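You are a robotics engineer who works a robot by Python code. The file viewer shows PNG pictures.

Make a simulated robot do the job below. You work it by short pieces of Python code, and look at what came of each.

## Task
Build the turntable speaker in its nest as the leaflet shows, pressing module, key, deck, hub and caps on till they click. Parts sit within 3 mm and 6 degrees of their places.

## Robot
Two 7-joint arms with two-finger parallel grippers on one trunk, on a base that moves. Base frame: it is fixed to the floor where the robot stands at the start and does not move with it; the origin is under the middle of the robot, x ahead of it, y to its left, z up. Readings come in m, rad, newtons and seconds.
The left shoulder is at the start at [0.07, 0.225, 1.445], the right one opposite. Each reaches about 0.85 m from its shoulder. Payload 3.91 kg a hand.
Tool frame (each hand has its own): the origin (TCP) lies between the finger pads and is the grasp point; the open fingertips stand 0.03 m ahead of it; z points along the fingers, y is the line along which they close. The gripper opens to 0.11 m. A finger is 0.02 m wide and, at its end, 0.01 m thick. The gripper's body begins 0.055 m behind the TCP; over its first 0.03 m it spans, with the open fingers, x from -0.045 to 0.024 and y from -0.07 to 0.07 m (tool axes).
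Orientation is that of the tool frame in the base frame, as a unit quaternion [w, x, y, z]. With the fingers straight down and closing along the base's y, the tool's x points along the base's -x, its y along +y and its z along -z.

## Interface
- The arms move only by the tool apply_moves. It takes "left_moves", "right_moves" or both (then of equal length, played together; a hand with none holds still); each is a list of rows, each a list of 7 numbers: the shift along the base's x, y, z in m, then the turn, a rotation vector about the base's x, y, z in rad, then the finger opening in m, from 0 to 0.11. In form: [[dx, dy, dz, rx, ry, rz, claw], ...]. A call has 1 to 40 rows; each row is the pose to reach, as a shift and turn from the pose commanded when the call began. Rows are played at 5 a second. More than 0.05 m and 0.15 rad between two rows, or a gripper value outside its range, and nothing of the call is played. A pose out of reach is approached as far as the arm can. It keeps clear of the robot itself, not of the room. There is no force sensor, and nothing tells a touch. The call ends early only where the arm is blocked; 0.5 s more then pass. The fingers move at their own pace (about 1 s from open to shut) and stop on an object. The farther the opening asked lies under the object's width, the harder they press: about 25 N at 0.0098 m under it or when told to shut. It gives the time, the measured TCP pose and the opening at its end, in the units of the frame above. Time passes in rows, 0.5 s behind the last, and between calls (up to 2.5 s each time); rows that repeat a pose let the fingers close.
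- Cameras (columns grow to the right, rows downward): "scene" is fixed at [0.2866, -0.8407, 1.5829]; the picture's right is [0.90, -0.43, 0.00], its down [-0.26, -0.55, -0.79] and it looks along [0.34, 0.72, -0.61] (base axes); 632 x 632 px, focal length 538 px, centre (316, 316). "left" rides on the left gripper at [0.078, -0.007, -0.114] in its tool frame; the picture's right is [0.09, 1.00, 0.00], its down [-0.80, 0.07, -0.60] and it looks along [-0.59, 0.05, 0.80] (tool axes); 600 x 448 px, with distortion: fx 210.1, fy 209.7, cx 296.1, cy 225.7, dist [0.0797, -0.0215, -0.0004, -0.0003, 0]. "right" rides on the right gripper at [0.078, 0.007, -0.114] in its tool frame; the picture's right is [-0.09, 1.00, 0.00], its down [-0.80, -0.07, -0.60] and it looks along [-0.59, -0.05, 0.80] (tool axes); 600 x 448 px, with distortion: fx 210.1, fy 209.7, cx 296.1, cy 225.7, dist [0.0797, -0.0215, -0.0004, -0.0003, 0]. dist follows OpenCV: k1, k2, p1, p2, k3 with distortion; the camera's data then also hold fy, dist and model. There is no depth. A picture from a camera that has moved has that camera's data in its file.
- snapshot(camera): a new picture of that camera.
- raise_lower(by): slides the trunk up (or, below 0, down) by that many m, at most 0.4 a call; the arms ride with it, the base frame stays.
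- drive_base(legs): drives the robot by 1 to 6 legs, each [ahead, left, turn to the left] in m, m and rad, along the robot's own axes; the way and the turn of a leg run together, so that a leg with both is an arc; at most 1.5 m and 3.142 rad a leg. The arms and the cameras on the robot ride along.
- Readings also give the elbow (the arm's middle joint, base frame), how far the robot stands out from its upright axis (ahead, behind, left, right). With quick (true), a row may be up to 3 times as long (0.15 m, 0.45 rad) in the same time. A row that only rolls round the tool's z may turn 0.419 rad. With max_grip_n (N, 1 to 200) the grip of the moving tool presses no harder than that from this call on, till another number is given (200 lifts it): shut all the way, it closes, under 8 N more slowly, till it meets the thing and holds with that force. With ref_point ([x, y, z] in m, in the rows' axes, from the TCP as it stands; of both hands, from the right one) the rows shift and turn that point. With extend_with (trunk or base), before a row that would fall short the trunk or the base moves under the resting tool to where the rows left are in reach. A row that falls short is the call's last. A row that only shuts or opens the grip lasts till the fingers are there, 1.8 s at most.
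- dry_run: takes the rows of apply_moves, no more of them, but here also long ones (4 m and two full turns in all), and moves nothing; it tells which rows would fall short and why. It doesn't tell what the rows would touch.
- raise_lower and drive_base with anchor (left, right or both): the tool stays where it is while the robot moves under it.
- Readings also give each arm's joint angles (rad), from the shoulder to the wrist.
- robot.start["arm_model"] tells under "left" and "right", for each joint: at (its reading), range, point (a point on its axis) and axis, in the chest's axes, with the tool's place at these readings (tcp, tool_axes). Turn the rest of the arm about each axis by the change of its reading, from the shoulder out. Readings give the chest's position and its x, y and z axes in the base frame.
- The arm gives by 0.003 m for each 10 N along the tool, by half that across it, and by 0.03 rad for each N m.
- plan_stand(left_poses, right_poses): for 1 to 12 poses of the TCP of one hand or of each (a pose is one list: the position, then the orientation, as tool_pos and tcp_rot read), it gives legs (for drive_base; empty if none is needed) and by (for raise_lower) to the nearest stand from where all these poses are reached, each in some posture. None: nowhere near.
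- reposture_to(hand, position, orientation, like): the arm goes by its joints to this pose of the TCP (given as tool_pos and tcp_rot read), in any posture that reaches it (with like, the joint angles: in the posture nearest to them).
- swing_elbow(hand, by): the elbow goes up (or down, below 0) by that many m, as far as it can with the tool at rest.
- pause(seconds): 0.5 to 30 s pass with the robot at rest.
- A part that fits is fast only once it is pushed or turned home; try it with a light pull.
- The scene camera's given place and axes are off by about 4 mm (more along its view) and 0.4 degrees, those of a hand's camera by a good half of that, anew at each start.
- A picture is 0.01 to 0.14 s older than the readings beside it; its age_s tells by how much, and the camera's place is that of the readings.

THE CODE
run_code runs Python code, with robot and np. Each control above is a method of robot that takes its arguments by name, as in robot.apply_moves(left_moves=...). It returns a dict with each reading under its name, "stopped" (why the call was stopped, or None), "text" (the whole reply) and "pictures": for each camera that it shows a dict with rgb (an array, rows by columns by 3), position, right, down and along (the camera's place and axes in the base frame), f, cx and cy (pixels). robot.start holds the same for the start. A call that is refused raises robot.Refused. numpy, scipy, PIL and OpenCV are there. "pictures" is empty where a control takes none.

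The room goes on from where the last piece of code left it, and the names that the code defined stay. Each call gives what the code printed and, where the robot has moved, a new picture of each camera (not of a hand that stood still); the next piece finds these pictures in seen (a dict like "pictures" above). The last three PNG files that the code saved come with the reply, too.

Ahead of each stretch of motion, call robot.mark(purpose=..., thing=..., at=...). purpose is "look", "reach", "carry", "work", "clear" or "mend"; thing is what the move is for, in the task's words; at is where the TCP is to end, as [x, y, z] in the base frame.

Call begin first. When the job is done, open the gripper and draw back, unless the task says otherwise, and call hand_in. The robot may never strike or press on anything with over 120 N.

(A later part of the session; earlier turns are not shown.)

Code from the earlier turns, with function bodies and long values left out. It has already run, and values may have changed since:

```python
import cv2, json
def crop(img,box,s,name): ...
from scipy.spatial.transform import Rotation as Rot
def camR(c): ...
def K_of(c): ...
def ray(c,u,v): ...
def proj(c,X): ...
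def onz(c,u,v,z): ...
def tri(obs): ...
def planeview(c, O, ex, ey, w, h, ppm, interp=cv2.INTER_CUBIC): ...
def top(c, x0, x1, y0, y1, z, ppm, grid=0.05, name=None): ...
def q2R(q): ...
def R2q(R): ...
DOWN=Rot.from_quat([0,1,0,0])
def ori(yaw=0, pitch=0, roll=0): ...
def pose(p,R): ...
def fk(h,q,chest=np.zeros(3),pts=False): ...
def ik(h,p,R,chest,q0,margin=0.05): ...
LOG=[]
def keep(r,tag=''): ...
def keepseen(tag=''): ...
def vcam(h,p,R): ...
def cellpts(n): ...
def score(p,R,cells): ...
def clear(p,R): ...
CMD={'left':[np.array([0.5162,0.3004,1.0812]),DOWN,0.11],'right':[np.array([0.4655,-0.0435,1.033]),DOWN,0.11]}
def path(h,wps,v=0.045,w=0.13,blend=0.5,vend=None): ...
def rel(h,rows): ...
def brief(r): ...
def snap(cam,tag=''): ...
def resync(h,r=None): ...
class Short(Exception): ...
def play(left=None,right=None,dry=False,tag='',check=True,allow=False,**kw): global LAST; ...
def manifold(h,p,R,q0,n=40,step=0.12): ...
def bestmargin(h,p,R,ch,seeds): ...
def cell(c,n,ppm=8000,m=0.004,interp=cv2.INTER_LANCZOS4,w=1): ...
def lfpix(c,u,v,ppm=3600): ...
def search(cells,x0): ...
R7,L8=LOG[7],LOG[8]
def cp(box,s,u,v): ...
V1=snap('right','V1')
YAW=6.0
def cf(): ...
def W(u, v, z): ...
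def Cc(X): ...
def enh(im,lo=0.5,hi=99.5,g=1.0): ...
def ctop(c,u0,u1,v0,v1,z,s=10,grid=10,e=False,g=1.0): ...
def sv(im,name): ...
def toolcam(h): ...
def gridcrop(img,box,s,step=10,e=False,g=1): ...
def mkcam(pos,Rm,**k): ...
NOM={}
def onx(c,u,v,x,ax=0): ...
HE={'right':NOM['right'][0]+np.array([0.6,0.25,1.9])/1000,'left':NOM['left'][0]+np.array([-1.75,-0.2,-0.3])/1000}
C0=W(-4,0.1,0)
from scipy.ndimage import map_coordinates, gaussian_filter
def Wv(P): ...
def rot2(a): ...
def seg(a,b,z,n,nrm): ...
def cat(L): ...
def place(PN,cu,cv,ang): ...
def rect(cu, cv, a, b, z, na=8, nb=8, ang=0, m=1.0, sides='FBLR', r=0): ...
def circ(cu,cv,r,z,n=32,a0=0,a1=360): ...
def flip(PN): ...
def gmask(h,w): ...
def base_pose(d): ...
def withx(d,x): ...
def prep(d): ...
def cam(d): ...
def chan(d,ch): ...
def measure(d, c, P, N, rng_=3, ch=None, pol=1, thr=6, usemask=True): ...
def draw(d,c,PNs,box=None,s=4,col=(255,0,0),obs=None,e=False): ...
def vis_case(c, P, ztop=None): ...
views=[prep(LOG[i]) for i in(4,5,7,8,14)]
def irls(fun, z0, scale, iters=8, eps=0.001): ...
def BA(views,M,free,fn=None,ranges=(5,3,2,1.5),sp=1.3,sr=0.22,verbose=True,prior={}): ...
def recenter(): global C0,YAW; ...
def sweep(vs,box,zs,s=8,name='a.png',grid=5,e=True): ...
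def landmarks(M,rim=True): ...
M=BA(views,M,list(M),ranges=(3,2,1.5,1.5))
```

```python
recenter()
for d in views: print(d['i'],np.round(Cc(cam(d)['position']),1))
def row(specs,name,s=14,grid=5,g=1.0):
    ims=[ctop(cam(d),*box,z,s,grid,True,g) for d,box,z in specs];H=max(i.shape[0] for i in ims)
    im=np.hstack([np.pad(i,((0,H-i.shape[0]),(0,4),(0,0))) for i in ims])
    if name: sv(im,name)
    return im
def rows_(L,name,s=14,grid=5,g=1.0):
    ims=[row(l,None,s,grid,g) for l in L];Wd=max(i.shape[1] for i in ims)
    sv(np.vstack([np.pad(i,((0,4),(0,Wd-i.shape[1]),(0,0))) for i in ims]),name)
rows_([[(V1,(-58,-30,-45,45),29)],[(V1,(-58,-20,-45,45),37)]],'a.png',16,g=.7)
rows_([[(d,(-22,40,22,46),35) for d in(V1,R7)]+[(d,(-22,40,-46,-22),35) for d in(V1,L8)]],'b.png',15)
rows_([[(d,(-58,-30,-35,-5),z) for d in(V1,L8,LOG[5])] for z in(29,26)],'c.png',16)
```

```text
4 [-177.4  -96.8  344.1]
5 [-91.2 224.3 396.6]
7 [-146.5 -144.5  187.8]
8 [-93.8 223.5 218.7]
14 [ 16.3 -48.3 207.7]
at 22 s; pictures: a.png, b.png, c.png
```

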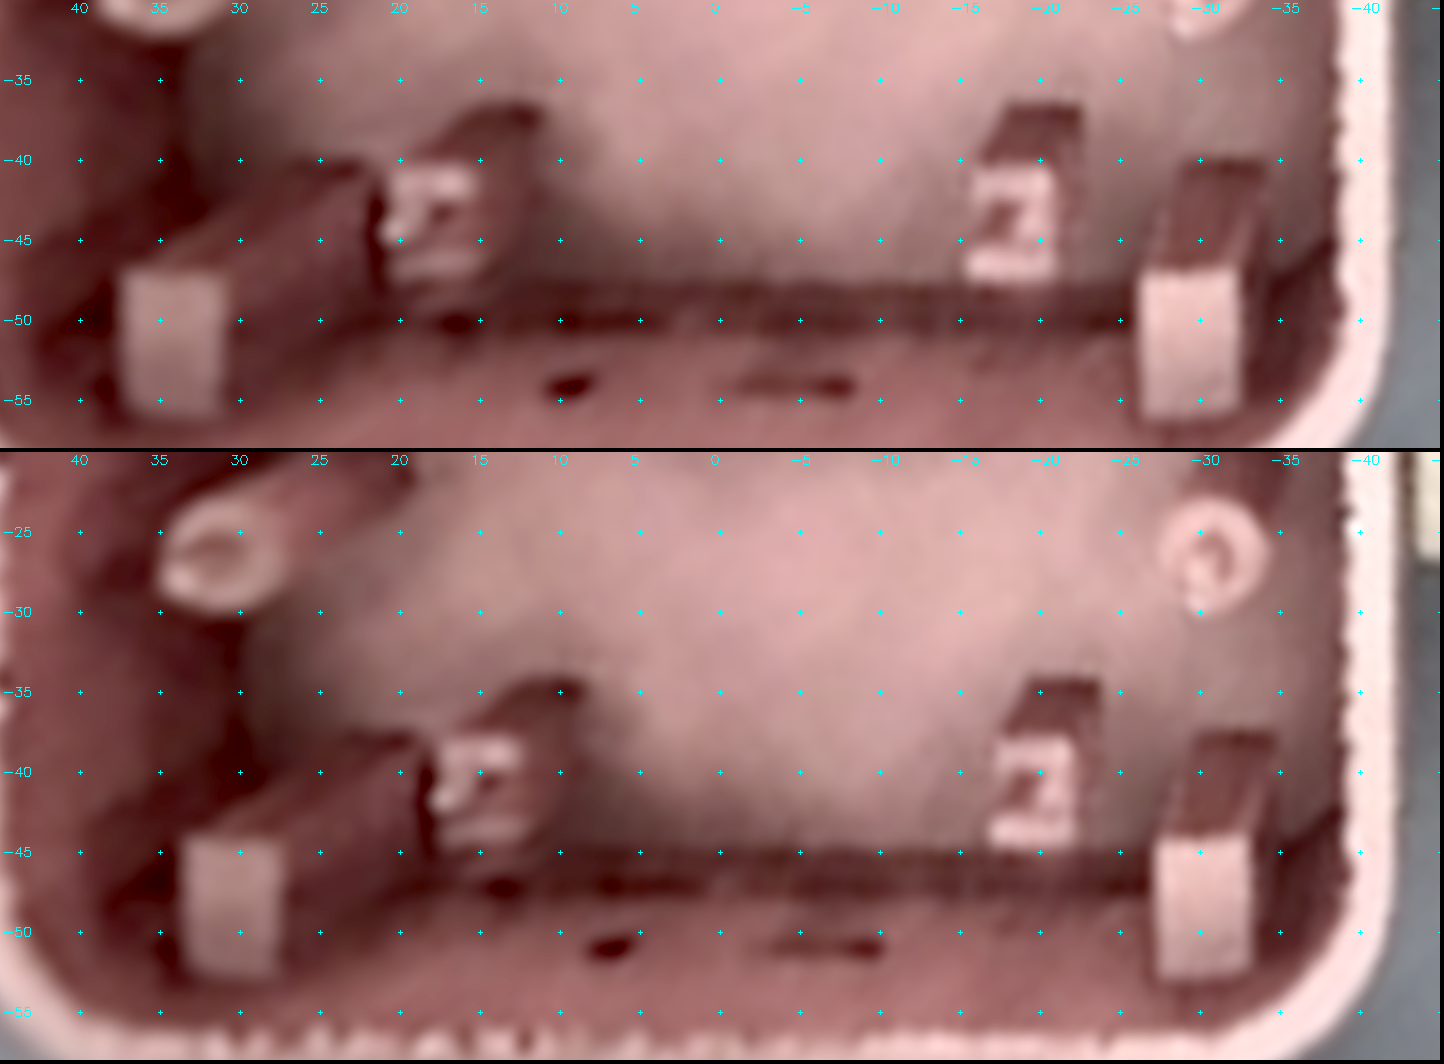

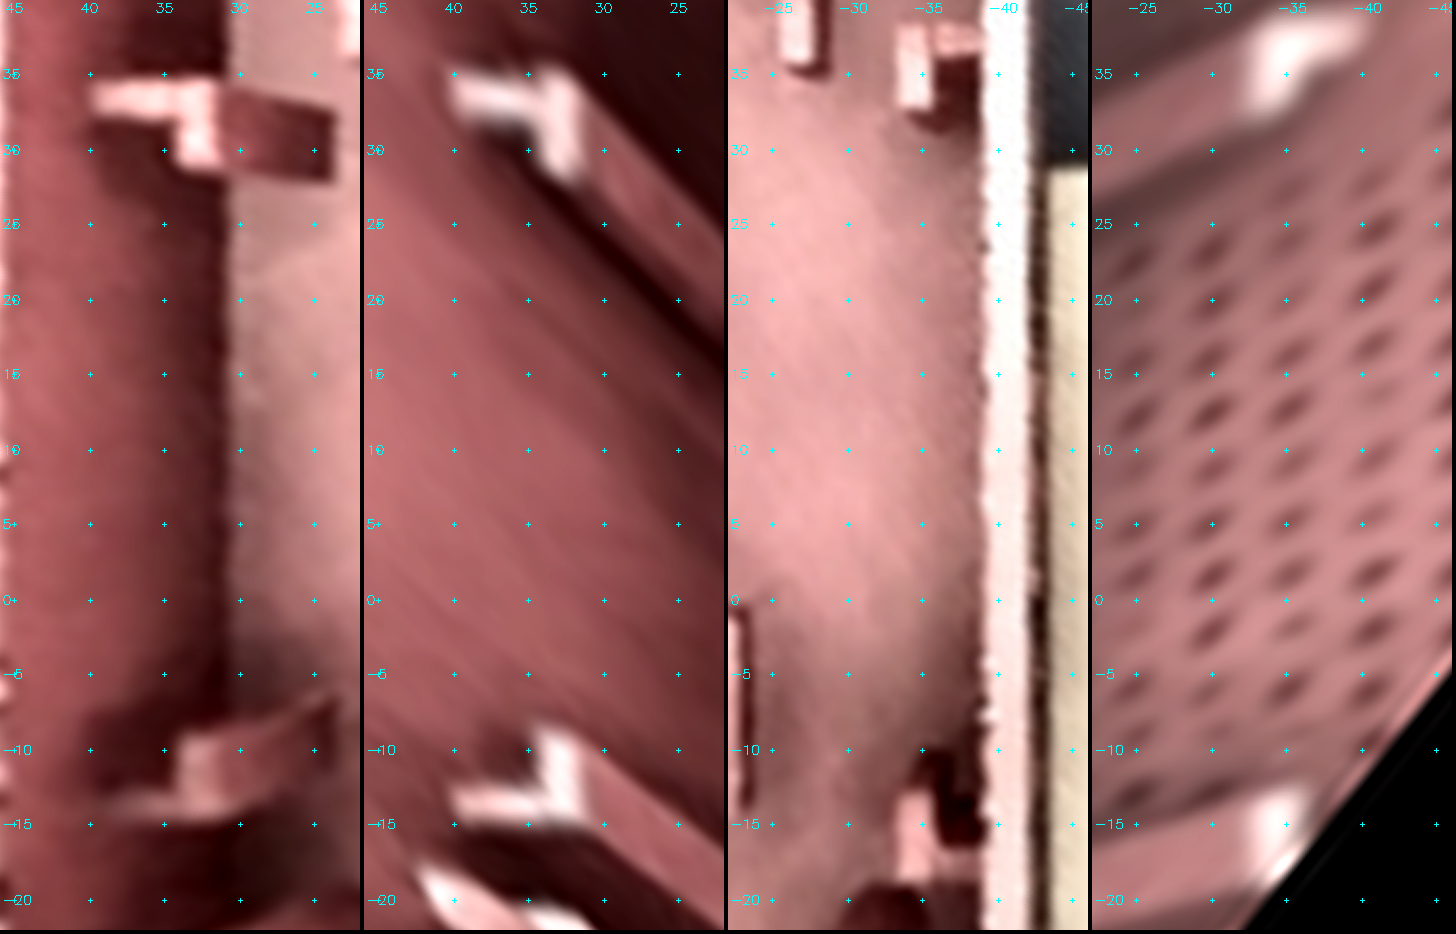

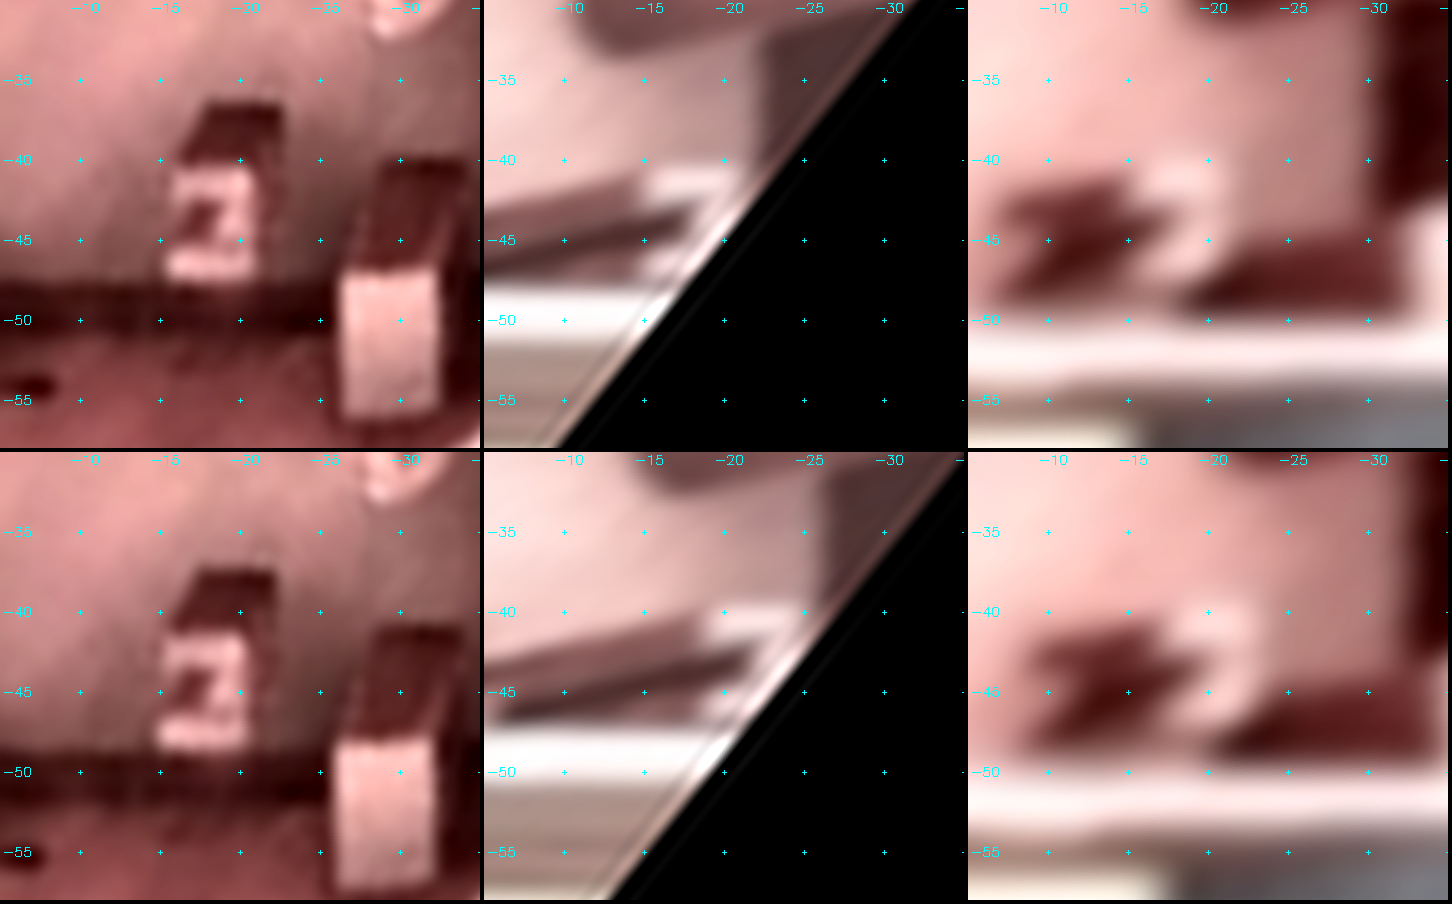

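```python
SC=prep(LOG[6]); SC0=prep(LOG[9])
views2=views+[prep(LOG[0]),prep(LOG[1]),prep(LOG[2])]
for d in views2[5:]:
    pass
# scene camera: start from its known small offset
def coarse(d,fn=None,rg=6,ch=None):
    P,N=cat((fn or landmarks)(M));c=cam(d);ok=vis_case(c,P);u=proj(c,Wv(P));n=proj(c,Wv(P+0.3*N))-u;n/=np.linalg.norm(n,axis=1,keepdims=True)+1e-9
    H,Wd=d['mask'].shape;ok&=(u[:,0]>8)&(u[:,0]<Wd-9)&(u[:,1]>8)&(u[:,1]<H-9);u=u[ok];n=n[ok]
    ok=d['mask'][u[:,1].astype(int),u[:,0].astype(int)]==0;u=u[ok];n=n[ok];I=chan(d,ch);best=(-1e9,)
    for dx in np.arange(-rg,rg+.1,.5):
        for dy in np.arange(-rg,rg+.1,.5):
            a=u+[dx,dy]-.7*n;b=u+[dx,dy]+.7*n
            s=np.clip(map_coordinates(I,a.T[::-1],order=1)-map_coordinates(I,b.T[::-1],order=1),-30,60).mean()
            if s>best[0]: best=(s,dx,dy)
    dist=np.median((Wv(P)-c['position'])@c['along'])
    d['x'][:3]-=(c['right']*best[1]+c['down']*best[2])*dist/c['f']*1000
    return best
for d in views2[5:]+[SC0]: print(coarse(d))
BA(views2[5:]+[SC0],M,[],ranges=(2,1.5,1.5))
sv(np.vstack([np.hstack([ctop(cam(d),-80,10,80,250,30,4.4,10) for d in p]) for p in[(L8,LOG[5]),(LOG[4],SC0)]]),'a.png')
```

```text
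(np.float64(47.15223525330405), np.float64(-1.0), np.float64(3.5))
(np.float64(41.53830213699434), np.float64(-0.5), np.float64(0.0))
(np.float64(41.00224470958616), np.float64(1.0), np.float64(1.0))
(np.float64(3.138264697205692), np.float64(5.5), np.float64(6.0))
0 scene [ 3.27  5.4  -3.07  0.3  -0.11 -0.04] bias 0.25 n 272 med 0.11
1 right [ 0.47  0.62 -0.48 -0.01 -0.05  0.06] bias 0.19 n 110 med 0.06
2 left [-0.91 -0.38  0.43 -0.09  0.09 -0.15] bias 0.27 n 187 med 0.14
9 scene [-1.43  3.37  1.05  0.52  0.18  0.16] bias -0.23 n 66 med 0.49
at 22 s; pictures: a.png
```

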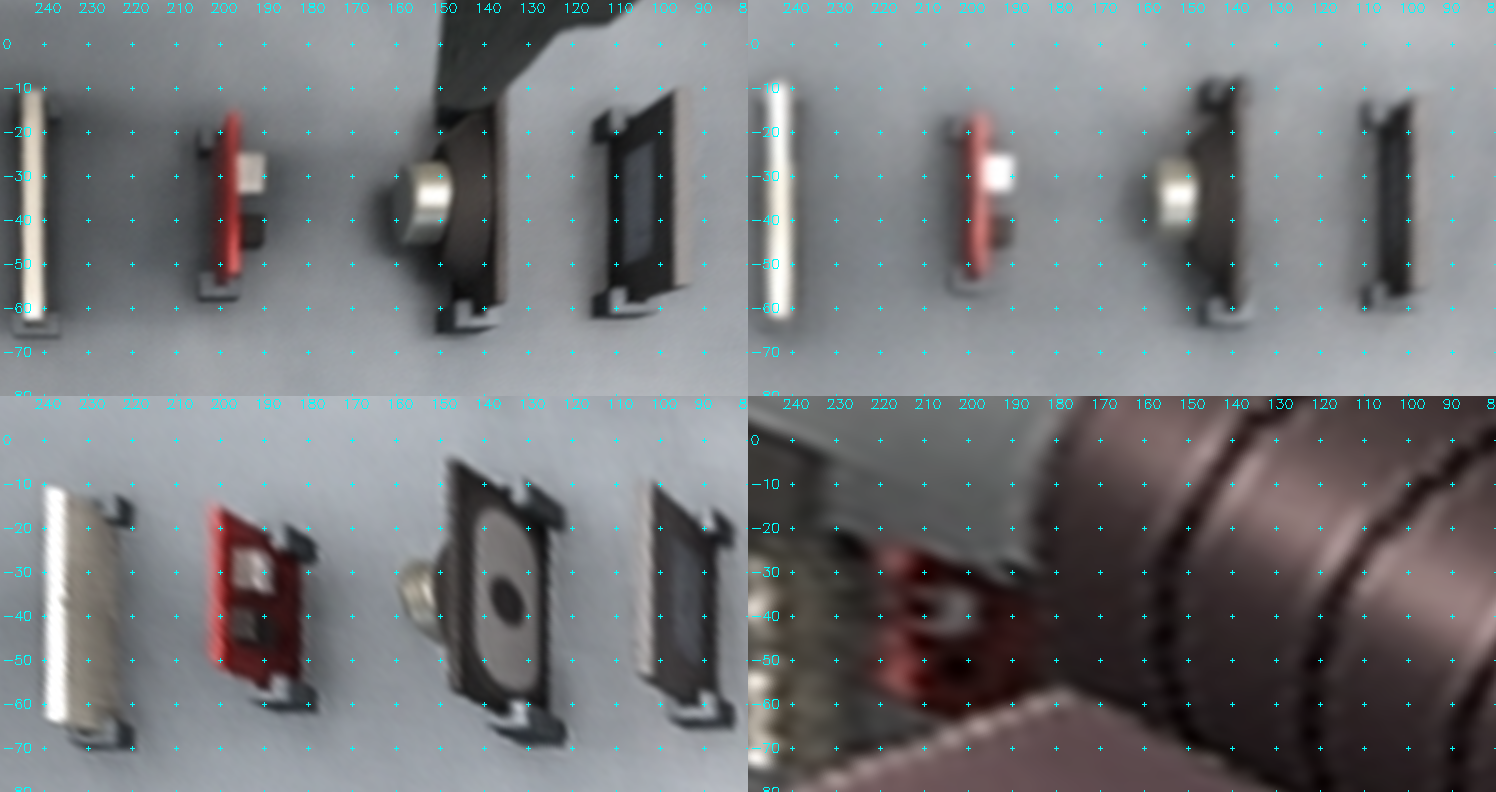

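```python
S0=LOG[0]
def cz(d,u,v,z): return Cc(onz(cam(d),u,v,0.8+z/1000))
def rtri(obs):
    # obs: (view,u,v,z of the rectified plane) -> 3D point in case frame
    X,e=tri([(cam(d),*proj(cam(d),W(u,v,z))[0]) for d,u,v,z in obs]); return np.round(Cc(X),1),e
sv(np.vstack([ctop(cam(d),-110,260,-310,290,11.3,2.2,50) for d in(S0,)]),'a.png')
rows_([[(d,(-68,-2,88,112),36.4) for d in(L8,LOG[5],LOG[4],V1)]],'b.png',14)
rows_([[(d,(-68,-2,128,165),38.3) for d in(L8,LOG[5],LOG[4])]],'c.png',13)
```

```text
at 22 s; pictures: a.png, b.png, c.png
```

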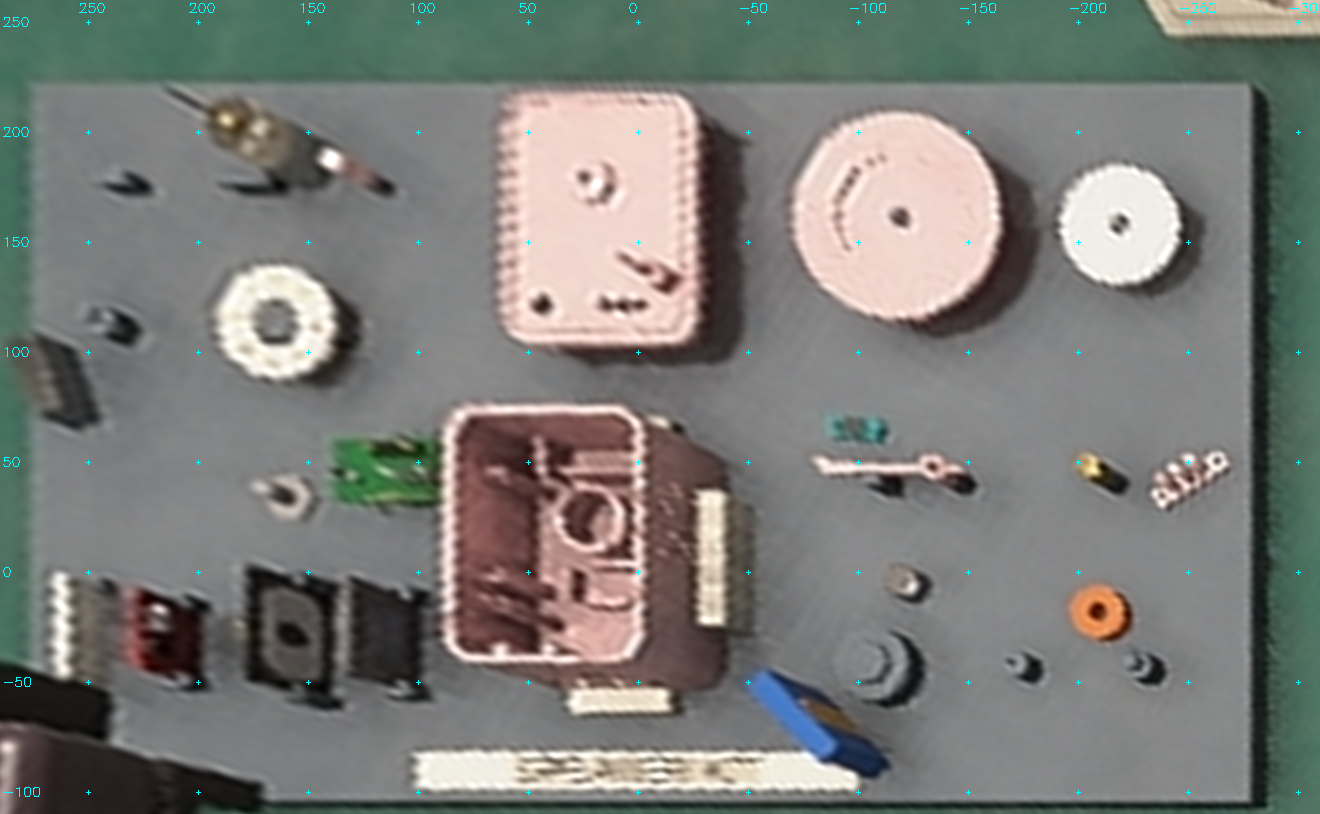

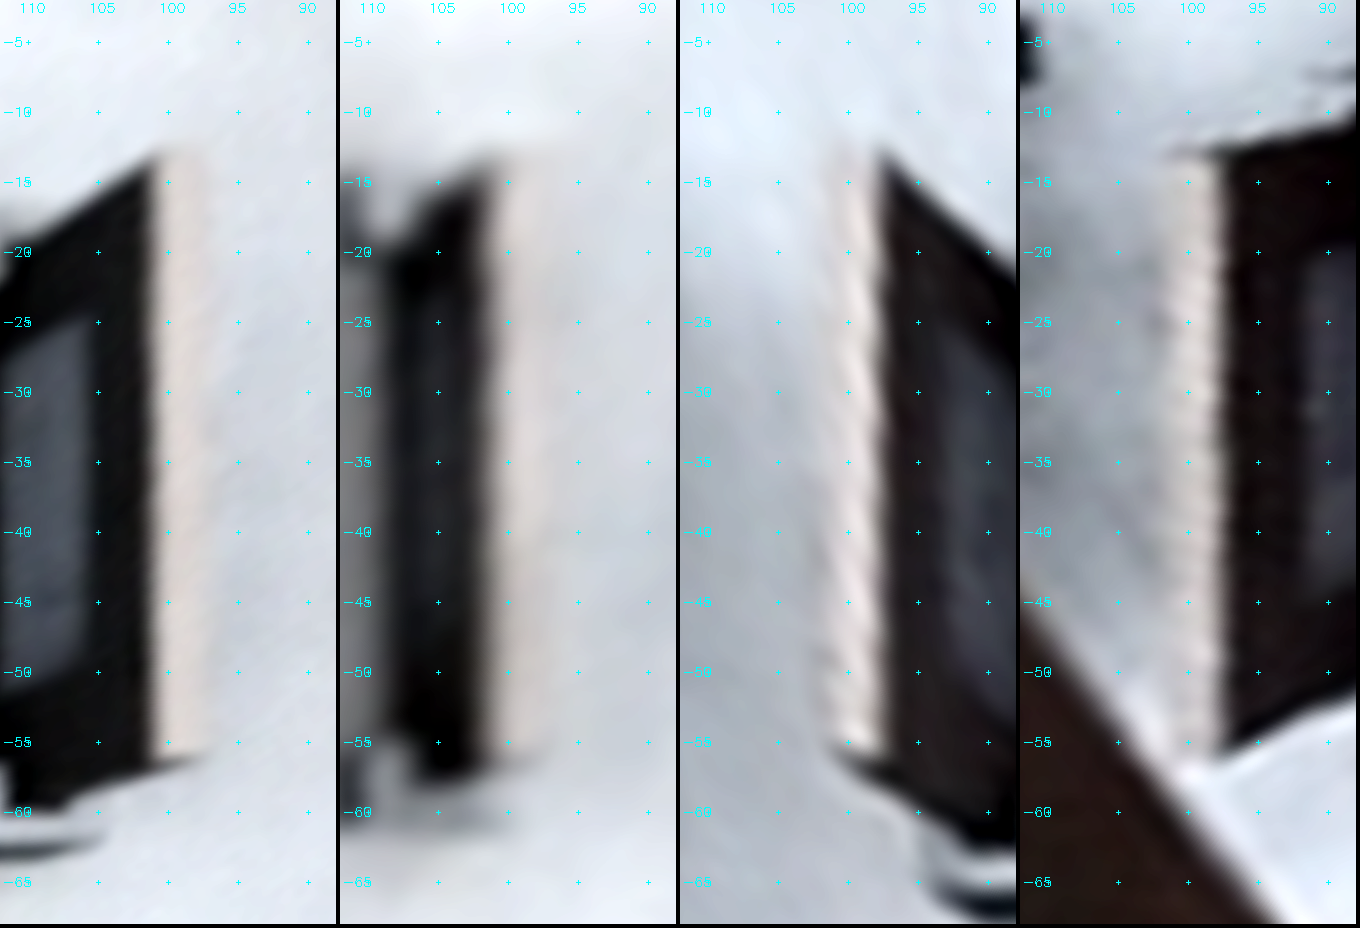

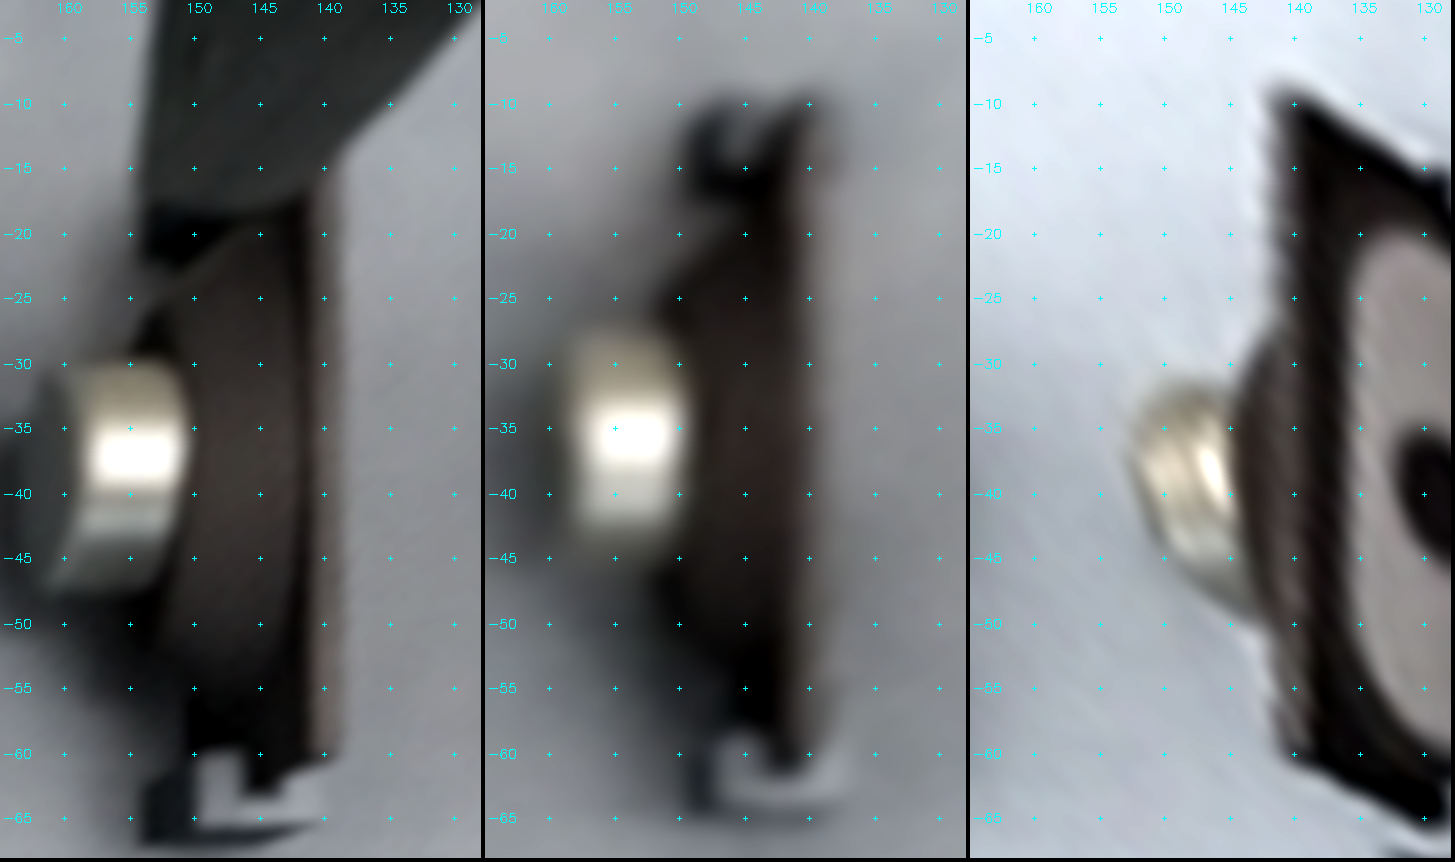

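```python
M.update(tf=-103.5,tb=222.,tl=277.,tr=-279.,ze=11.3)
def trayedges(M):
    z=M['ze'];return [place(cat([seg([M['tf'],-270],[M['tf'],270],z,60,[-1,0]),seg([M['tb'],-270],[M['tb'],270],z,40,[1,0]),seg([-98,M['tl']],[215,M['tl']],z,40,[0,1]),seg([-98,M['tr']],[215,M['tr']],z,40,[0,-1])]),0,0,M['nang'])]
GROUPS={'lm':(landmarks,None,1),'tray':(trayedges,(1,0,0),1)}
def BA(views,M,free=(),groups=None,ranges=(3,2,1.5),sp=1.3,sr=0.22,verbose=True,prior={},fixcam=False,novis=False,thr=10,usemask=True):
    M=dict(M);free=list(free);G=[GROUPS[g] if isinstance(g,str) else g for g in (groups or GROUPS)];nf=len(free)
    allP=lambda m:cat([cat(g[0](m)) for g in G])
    for rg in ranges:
        O=[];M0=dict(M)
        for d in views:
            c=cam(d);oo=[]
            for g in G:
                P,N=cat(g[0](M));o,n,ok,gm=measure(d,c,P,N,rg,g[1],g[2],thr,usemask)
                if not novis and len(g)<4: ok&=vis_case(c,P)
                oo.append((o,n,ok))
            O.append([np.concatenate([x[k] for x in oo]) for k in range(3)])
        X0=Wv(allP(M)[0])
        def res(z):
            m=dict(M);m.update(zip(free,z[:nf]));X=Wv(allP(m)[0]) if nf else X0;out=[];pr=[]
            for k,d in enumerate(views):
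                x=np.r_[d['x'],d.get('bias',0.2)] if fixcam else z[nf+7*k:nf+7*k+7];o,n,ok=O[k]
                out.append(((proj(withx(d,x),X[ok])-o[ok])*n[ok]).sum(1)+x[6] if ok.any() else np.zeros(0))
                f=4 if d['cam']=='scene' else 1
                if not fixcam: pr.append(np.r_[(x[:3]-d.get('x0',np.zeros(6))[:3])/sp/f,x[3:6]/sr/min(f,2),(x[6]-.2)/0.1])
            pr.append([(m[k]-v[0])/v[1] for k,v in prior.items()]);pr.append([(m[k]-M0[k])/3 for k in free])
            return np.concatenate(out),np.concatenate(pr)
        z0=np.array([M[k] for k in free],float)
        if not fixcam: z0=np.r_[z0,np.concatenate([np.r_[d['x'],d.get('bias',0.2)] for d in views])]
        z,sd=irls(res,z0,max(0.35,rg/4))
        M.update(zip(free,z[:nf]))
        if not fixcam:
            for k,d in enumerate(views): d['x']=z[nf+7*k:nf+7*k+6].copy();d['bias']=z[nf+7*k+6];d['sd']=sd[nf+7*k:nf+7*k+6]
    if verbose:
        X=Wv(allP(M)[0])
        for k,d in enumerate(views):
            o,n,ok=O[k]
            if not ok.any(): print(d['i'],'no points');continue
            e=((proj(cam(d),X[ok])-o[ok])*n[ok]).sum(1)+d.get('bias',.2)
            print(d['i'],d['cam'],'' if fixcam else np.round(d['x'],2),'n %d inl %d med %.2f'%(ok.sum(),(np.abs(e)<.4).sum(),np.median(np.abs(e))))
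        if free: print(' '.join('%s=%.2f(%.2f)'%(k,M[k],s) for k,s in zip(free,sd)))
    return M
allv=[LOG[i] for i in(0,1,2,4,5,7,8,14)]
M=BA(allv,M,['tf','tb','tl','tr','ze'],fixcam=True,groups=['tray'],ranges=(4,2))
M=BA(allv,M,[k for k in M if k not in('ru','rv','rang')],ranges=(2,1.5))
```

```text
0 scene  n 135 inl 128 med 0.16
1 right  n 109 inl 70 med 0.23
2 left  n 126 inl 126 med 0.07
4 right  n 113 inl 77 med 0.22
5 left  n 133 inl 106 med 0.22
7 right  n 54 inl 31 med 0.35
8 left  n 61 inl 58 med 0.10
14 right  n 36 inl 35 med 0.08
tf=-103.57(0.04) tb=222.11(0.24) tl=277.11(0.10) tr=-276.87(0.13) ze=10.40(0.09)
0 scene [ 2.3   3.38 -3.59  0.33 -0.2   0.01] n 427 inl 420 med 0.11
1 right [ 0.82  2.26 -0.49 -0.22  0.11 -0.09] n 219 inl 218 med 0.04
2 left [-1.75 -0.18  0.58 -0.08  0.09 -0.09] n 312 inl 299 med 0.10
4 right [ 0.73  1.05 -0.34 -0.24  0.07 -0.1 ] n 345 inl 340 med 0.09
5 left [-1.94  0.84  1.14 -0.06  0.11  0.03] n 410 inl 392 med 0.09
7 right [-0.64  0.48 -0.86 -0.17  0.04  0.09] n 252 inl 235 med 0.15
8 left [-0.72 -0.11  0.55 -0.21 -0.01 -0.1 ] n 245 inl 232 med 0.15
14 right [ 1.14 -0.91 -0.13 -0.02 -0.19  0.03] n 279 inl 267 med 0.09
zt=10.53(0.67) lu=-90.52(0.17) lv=0.07(0.16) la=8.01(0.05) lb=99.47(0.21) zn=17.70(0.66) nf=61.25(0.14) nw=4.89(0.05) nl=21.68(0.15) ns=48.46(0.14) nsl=29.61(0.14) nu=0.01(0.09) nv=0.05(0.09) ra=55.39(0.12) rb=42.58(0.10) zr=45.94(0.62) rt=2.74(0.09) nang=-0.00(0.06) zs=23.89(0.66) tf=-103.84(0.20) tb=222.79(0.53) tl=277.90(0.52) tr=-277.66(0.53) ze=9.31(0.68)
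at 22 s; pictures: none, as the robot has not moved
```

```python
recenter()
def Rcase(): return Rot.from_euler('z',YAW,degrees=True)
def TP(u,v,zt,yaw=0,tilt=(0,0)):
    # pose with the fingertip centre at (u,v,zt) of the case frame; tilt: rotation about case u and v (deg)
    R=Rcase()*Rot.from_rotvec(np.radians([tilt[0],tilt[1],0]))*ori(yaw)
    return W(u,v,zt)-R.apply([0,0,0.03]),R
def toolpose(d):
    c=cam(d);Rt=camR(c).T@NOM[d['cam']][1];p=c['position']-Rt@HE[d['cam']]
    return p,Rot.from_matrix(Rt)
def tipstr(p,R):
    t=Cc(p+R.apply([0,0,.03]));Rl=Rcase().inv()*R*DOWN.inv();z=Rl.apply([0,0,1]);x=Rl.apply([1,0,0])
    return 'tip %s yaw %.2f tilt(u,v) %.2f %.2f'%(np.round(t,2),np.degrees(np.arctan2(x[1],x[0])),np.degrees(-z[1]),np.degrees(z[0]))
OFF={h:[np.zeros(3),Rot.identity()] for h in('left','right')}   # true - commanded
def reg(d,groups=None,upd=True,ranges=(4,2,1.5)):
    prep(d);BA([d],M,groups=groups,ranges=ranges)
    if d['cam']!='scene':
        h=d['cam'];p,R=toolpose(d);print('  true',tipstr(p,R),'sd',np.round(d['sd'][:3],2));print('  cmd ',tipstr(*CMD[h][:2]),'w %.1f'%(d['w']*1000))
        if upd: OFF[h]=[(p+R.apply([0,0,.03]))-(CMD[h][0]+CMD[h][1].apply([0,0,.03])),R*CMD[h][1].inv()]
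    return d
def G(h,u,v,zt,yaw,w,vmax=None,tilt=(0,0),off=True):
    p,R=TP(u,v,zt,yaw,tilt)
    if off:
        tip=p+R.apply([0,0,.03])-OFF[h][0];R=OFF[h][1].inv()*R;p=tip-R.apply([0,0,.03])
    return (p,R,w/1000)+((vmax/1000,) if vmax else ())
def look(h,tag='',**k):
    d=snap(h,tag);d['i']=len(LOG)-1;d['cmd']=list(CMD[h]);return reg(d,**k)
def hold(h,n,w=None): return [[CMD[h][0],CMD[h][1],CMD[h][2] if w is None else w/1000]]*n
def at(wp): return [round(float(a),4) for a in wp[0]]
rr=path('right',[G('right',-10,-120,75,70,110,off=False),G('right',5,-215,50,10,110,off=False)],w=0.14)
wl=G('left',-34.5,99.3,48,0,24,off=False)
ll=path('left',[G('left',-34.5,130,66,0,40,off=False),wl],v=0.02)
ll=hold('left',len(rr)-len(ll))+ll
robot.mark(purpose="reach",thing="radiator",at=at(wl))
play(left=ll,right=rr)
dl=look('left');dr=look('right')
```

```text
17 rows t=27.3 stopped=None
 left cmd [0.5105 0.1756 0.878 ] err mm [ 0.1 -0.7 -0.6] deg [-0.   0.1 -0.3] w 0.0240 q [ 1.05  0.61 -1.54  1.68 -1.33 -0.45  2.67]
 right cmd [ 0.581  -0.1332  0.88  ] err mm [-0.5  2.2 -0.8] deg [ 0.2  0.3 -0.5] w 0.1099 q [ 0.16  0.06 -0.31  1.56  0.72 -1.74 -0.68]
 chest [0.1051, 0.05, 1.3347]
 !! left joints allow a turn about the tool's z of: [6.109, -0.349]
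 !! right joints allow a turn about the tool's z of: [0.0, -3.665]
15 left [-1.65  0.05  0.92 -0.19 -0.08  0.03] n 280 inl 269 med 0.13
  true tip [-36.62  98.21  48.59] yaw -0.43 tilt(u,v) -0.27 0.22 sd [0.18 0.17 0.13]
  cmd  tip [-34.5  99.3  48. ] yaw 0.00 tilt(u,v) -0.00 0.00 w 24.0
16 right [-1.31  1.26  0.1  -0.18  0.2  -0.13] n 185 inl 171 med 0.17
  true tip [   4.48 -212.24   49.43] yaw 9.61 tilt(u,v) 0.10 0.50 sd [0.35 0.27 0.18]
  cmd  tip [   5. -215.   50.] yaw 10.00 tilt(u,v) -0.00 0.00 w 109.9
at 27 s; pictures: scene, right, left
```

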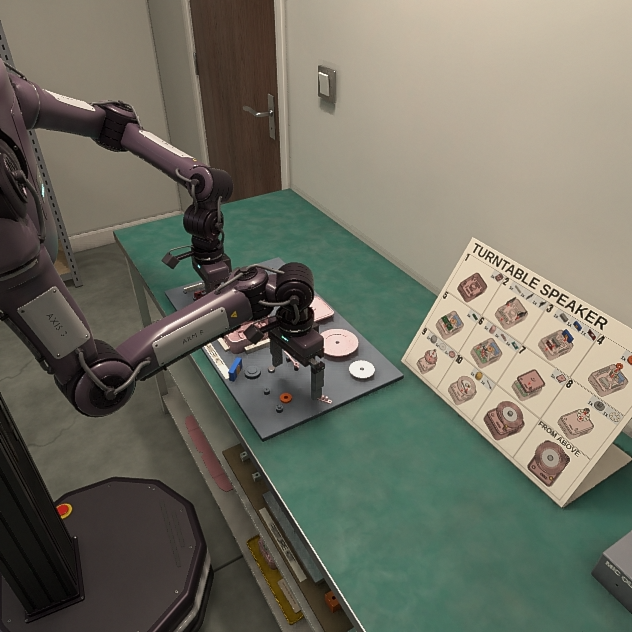

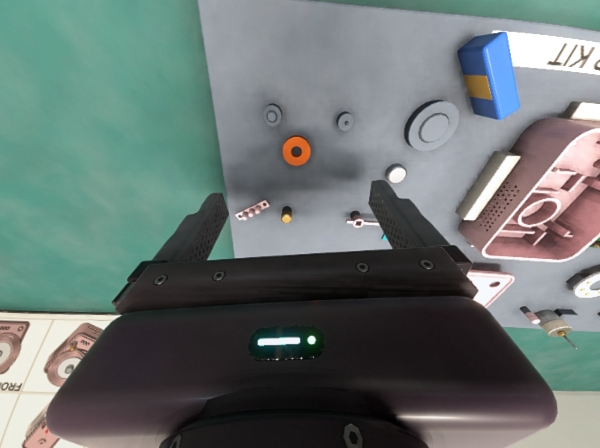

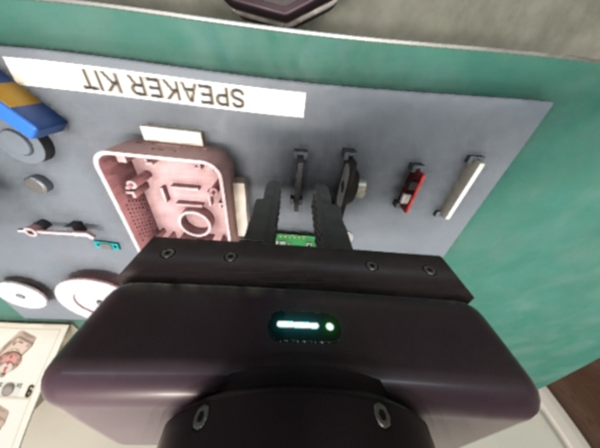

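```python
def boxl(cu,cv,a,b,z0,z1,ang=0):
    c=np.array([[-a,-b],[a,-b],[a,b],[-a,b]])@rot2(ang).T+[cu,cv];L=[]
    for i in range(4):
        p,q=c[i],c[(i+1)%4]
        L+=[Wv([[*p,z1],[*q,z1]]),Wv([[*p,z0],[*q,z0]]),Wv([[*p,z0],[*p,z1]])]
    return L
def cyll(cu,cv,r,*zs):
    t=np.linspace(0,2*np.pi,41);return [Wv(np.c_[cu+r*np.cos(t),cv+r*np.sin(t),np.full(41,z)]) for z in zs]
def fingl(d,w=None):
    p,R=toolpose(d);w=d['w'] if w is None else w;L=[]
    for s in(-1,1):
        L.append(R.apply([[.0093,s*w/2,0.0],[.0093,s*w/2,.03],[-.0093,s*w/2,.03],[-.0093,s*w/2,0.]])+p)
    return L
def over(d,sets,ctr,half=(45,45),s=8,e=False,g=1):
    c=cam(d);u=proj(c,W(*ctr))[0];H,Wd=d['mask'].shape
    x0=int(np.clip(u[0]-half[0],0,Wd-2*half[0]));y0=int(np.clip(u[1]-half[1],0,H-2*half[1]));box=(x0,y0,x0+2*half[0],y0+2*half[1])
    im=gridcrop(d['rgb'],box,s,0,e,g).copy()
    cols=[(0,255,0),(255,255,0),(0,200,255),(255,0,255),(255,80,0)]
    for k,Ls in enumerate(sets):
        for X in Ls:
            p=(proj(c,X)-[x0,y0]+.5)*s-.5
            if (p>-5000).all(): cv2.polylines(im,[(p*16).round().astype(np.int32)],False,cols[k%5],1,cv2.LINE_AA,4)
    return im
def both(d,sets,ctr,half=(45,45),s=8,**k): return np.hstack([over(d,[],ctr,half,s,**k),over(d,sets,ctr,half,s,**k)])
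RAD=boxl(-34.5,99.3,21.85,2,10,35.5)
sv(both(dl,[RAD,fingl(dl)],(-34.5,99.3,30),(45,50),8,e=True,g=.7),'a.png')
rows_([[(d,(-68,-2,88,112),35.5) for d in(dl,L8,LOG[4],V1)]],'b.png',14,g=.7)
```

```text
at 27 s; pictures: a.png, b.png
```

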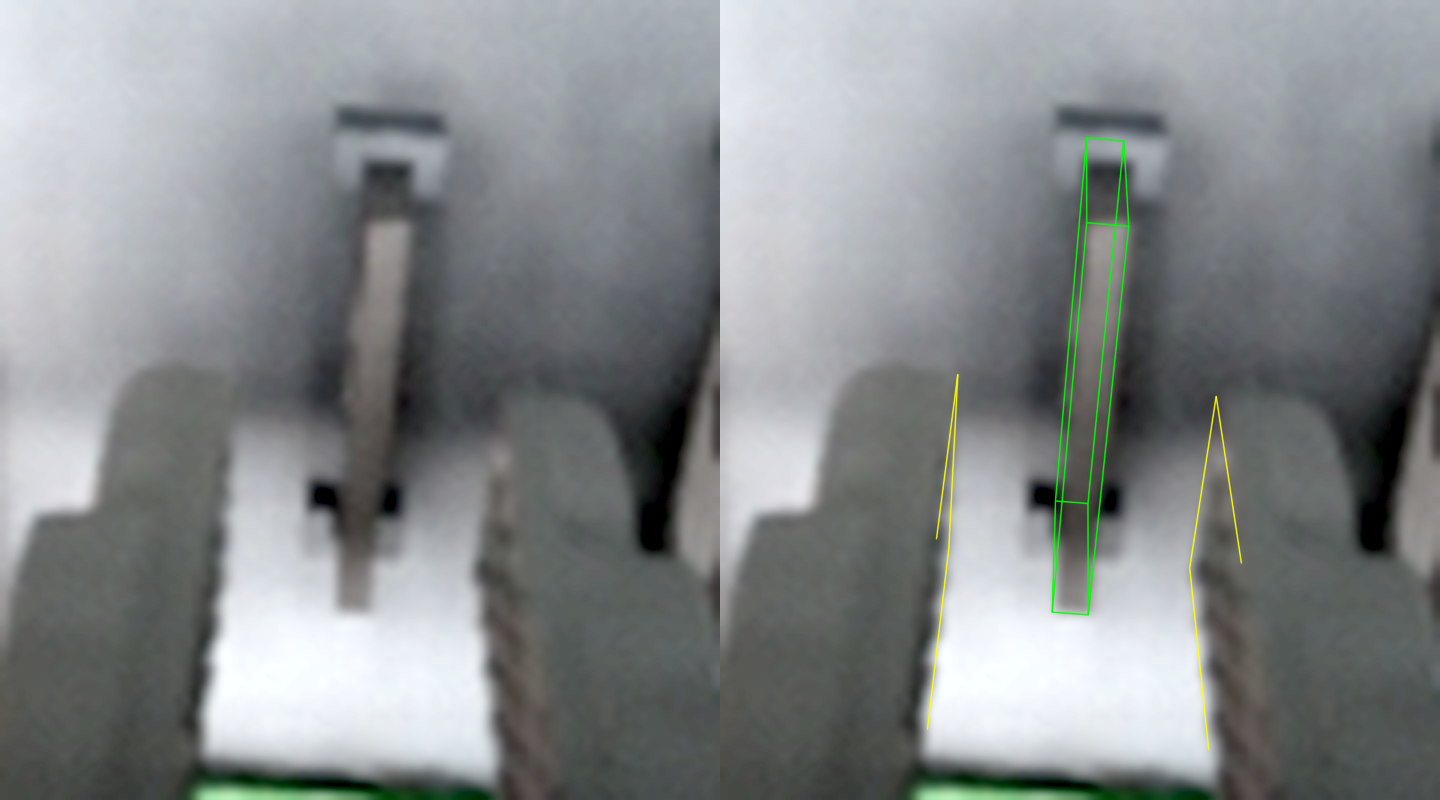

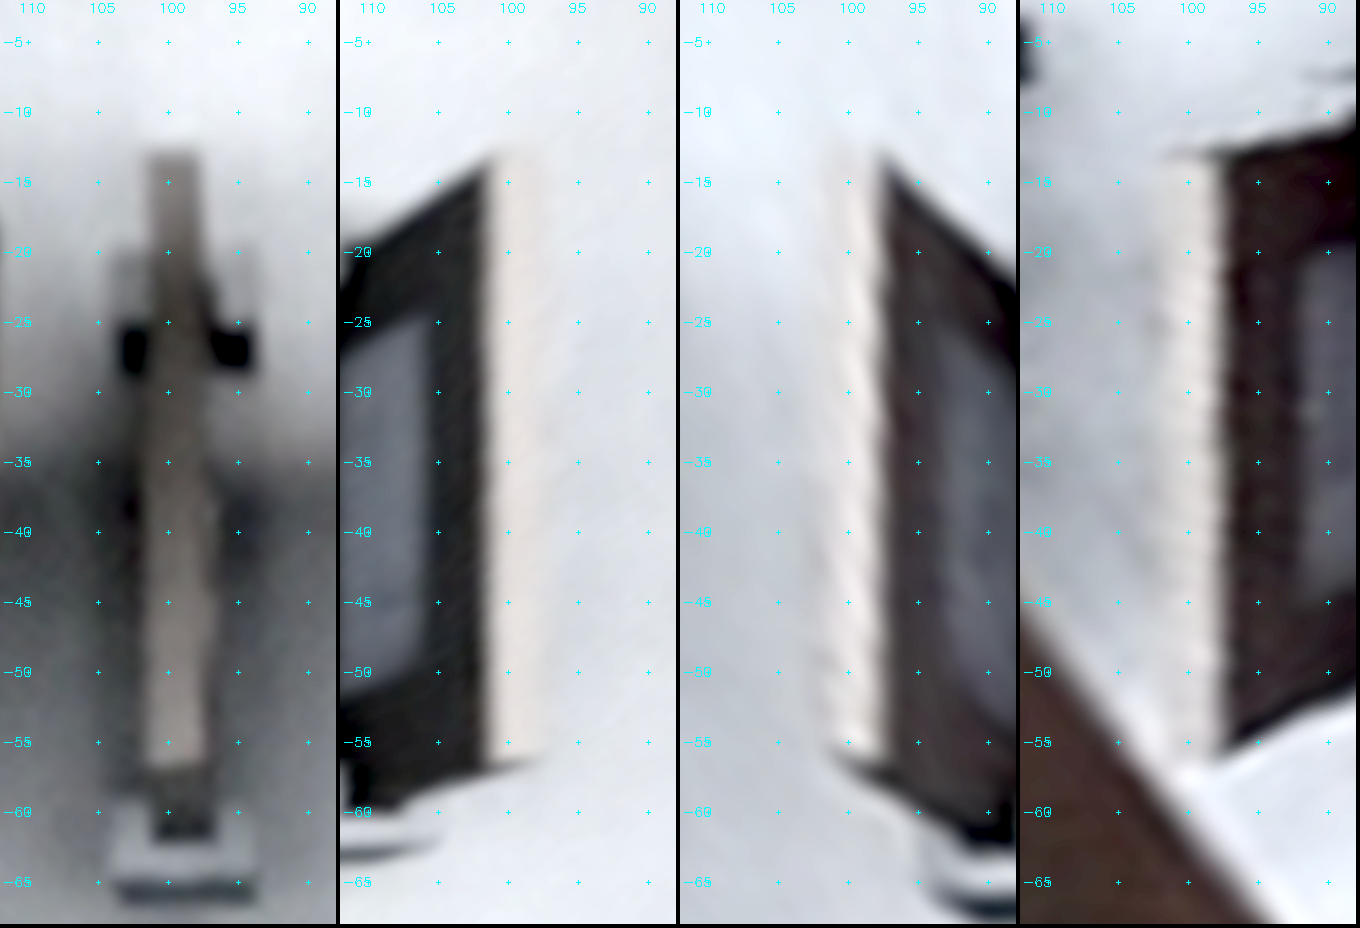

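```python
def brief(r):
    s='t=%.1f stopped=%s'%(r['clock'],r['stopped'])
    for h in('left','right'):
        dp=(np.array(r[h+'_tool_pos'])-CMD[h][0])*1000; dr=np.degrees((q2R(r[h+'_tcp_rot'])*CMD[h][1].inv()).as_rotvec())
        s+='\n %s err mm %s deg %s w %.1f q %s'%(h,np.round(dp,1),np.round(dr,1),r[h+'_width']*1000,np.round(r[h+'_joint angles'],2))
    known=('clock','left_','right_','trunk travel','robot x','stands out','chest','left joints allow','right joints allow')
    for l in r['text'].split('\n'):
        if not l.startswith(known): s+='\n !! '+l
    return s
def mv(h,wps,extra=(),**kw):
    pk={k:kw.pop(k) for k in('v','w','blend') if k in kw}
    rows=path(h,wps,**pk)
    for w_ in extra: rows.append([rows[-1][0],rows[-1][1],w_/1000])
    return play(**{h:rows},**kw)
wp=G('left',-34.7,99.5,31,0,16,12)
robot.mark(purpose="reach",thing="radiator",at=at(wp))
mv('left',[wp],extra=[0],max_grip_n=14)
dg=look('left')
RAD=boxl(-34.7,99.5,21.95,2,9.8,35.5)
sv(both(dg,[RAD,fingl(dg)],(-34.5,99.3,30),(45,50),8,e=True,g=.7),'a.png')
```

```text
4 rows t=30.2 stopped=None
 left err mm [-2.5 -0.8  0.3] deg [-0.3  0.2 -0. ] w 3.1 q [ 1.04  0.6  -1.58  1.63 -1.27 -0.46  2.64]
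 right err mm [-0.5  2.2 -0.9] deg [ 0.2  0.3 -0.5] w 109.9 q [ 0.16  0.06 -0.31  1.56  0.72 -1.74 -0.68]
17 left [-2.6  -0.28 -0.59 -0.14 -0.07 -0.01] n 262 inl 238 med 0.13
  true tip [-34.9   99.38  31.32] yaw 0.11 tilt(u,v) -0.11 0.06 sd [0.21 0.18 0.14]
  cmd  tip [-32.58 100.59  30.41] yaw 0.43 tilt(u,v) 0.27 -0.22 w 3.1
at 30 s; pictures: scene, left, a.png
```

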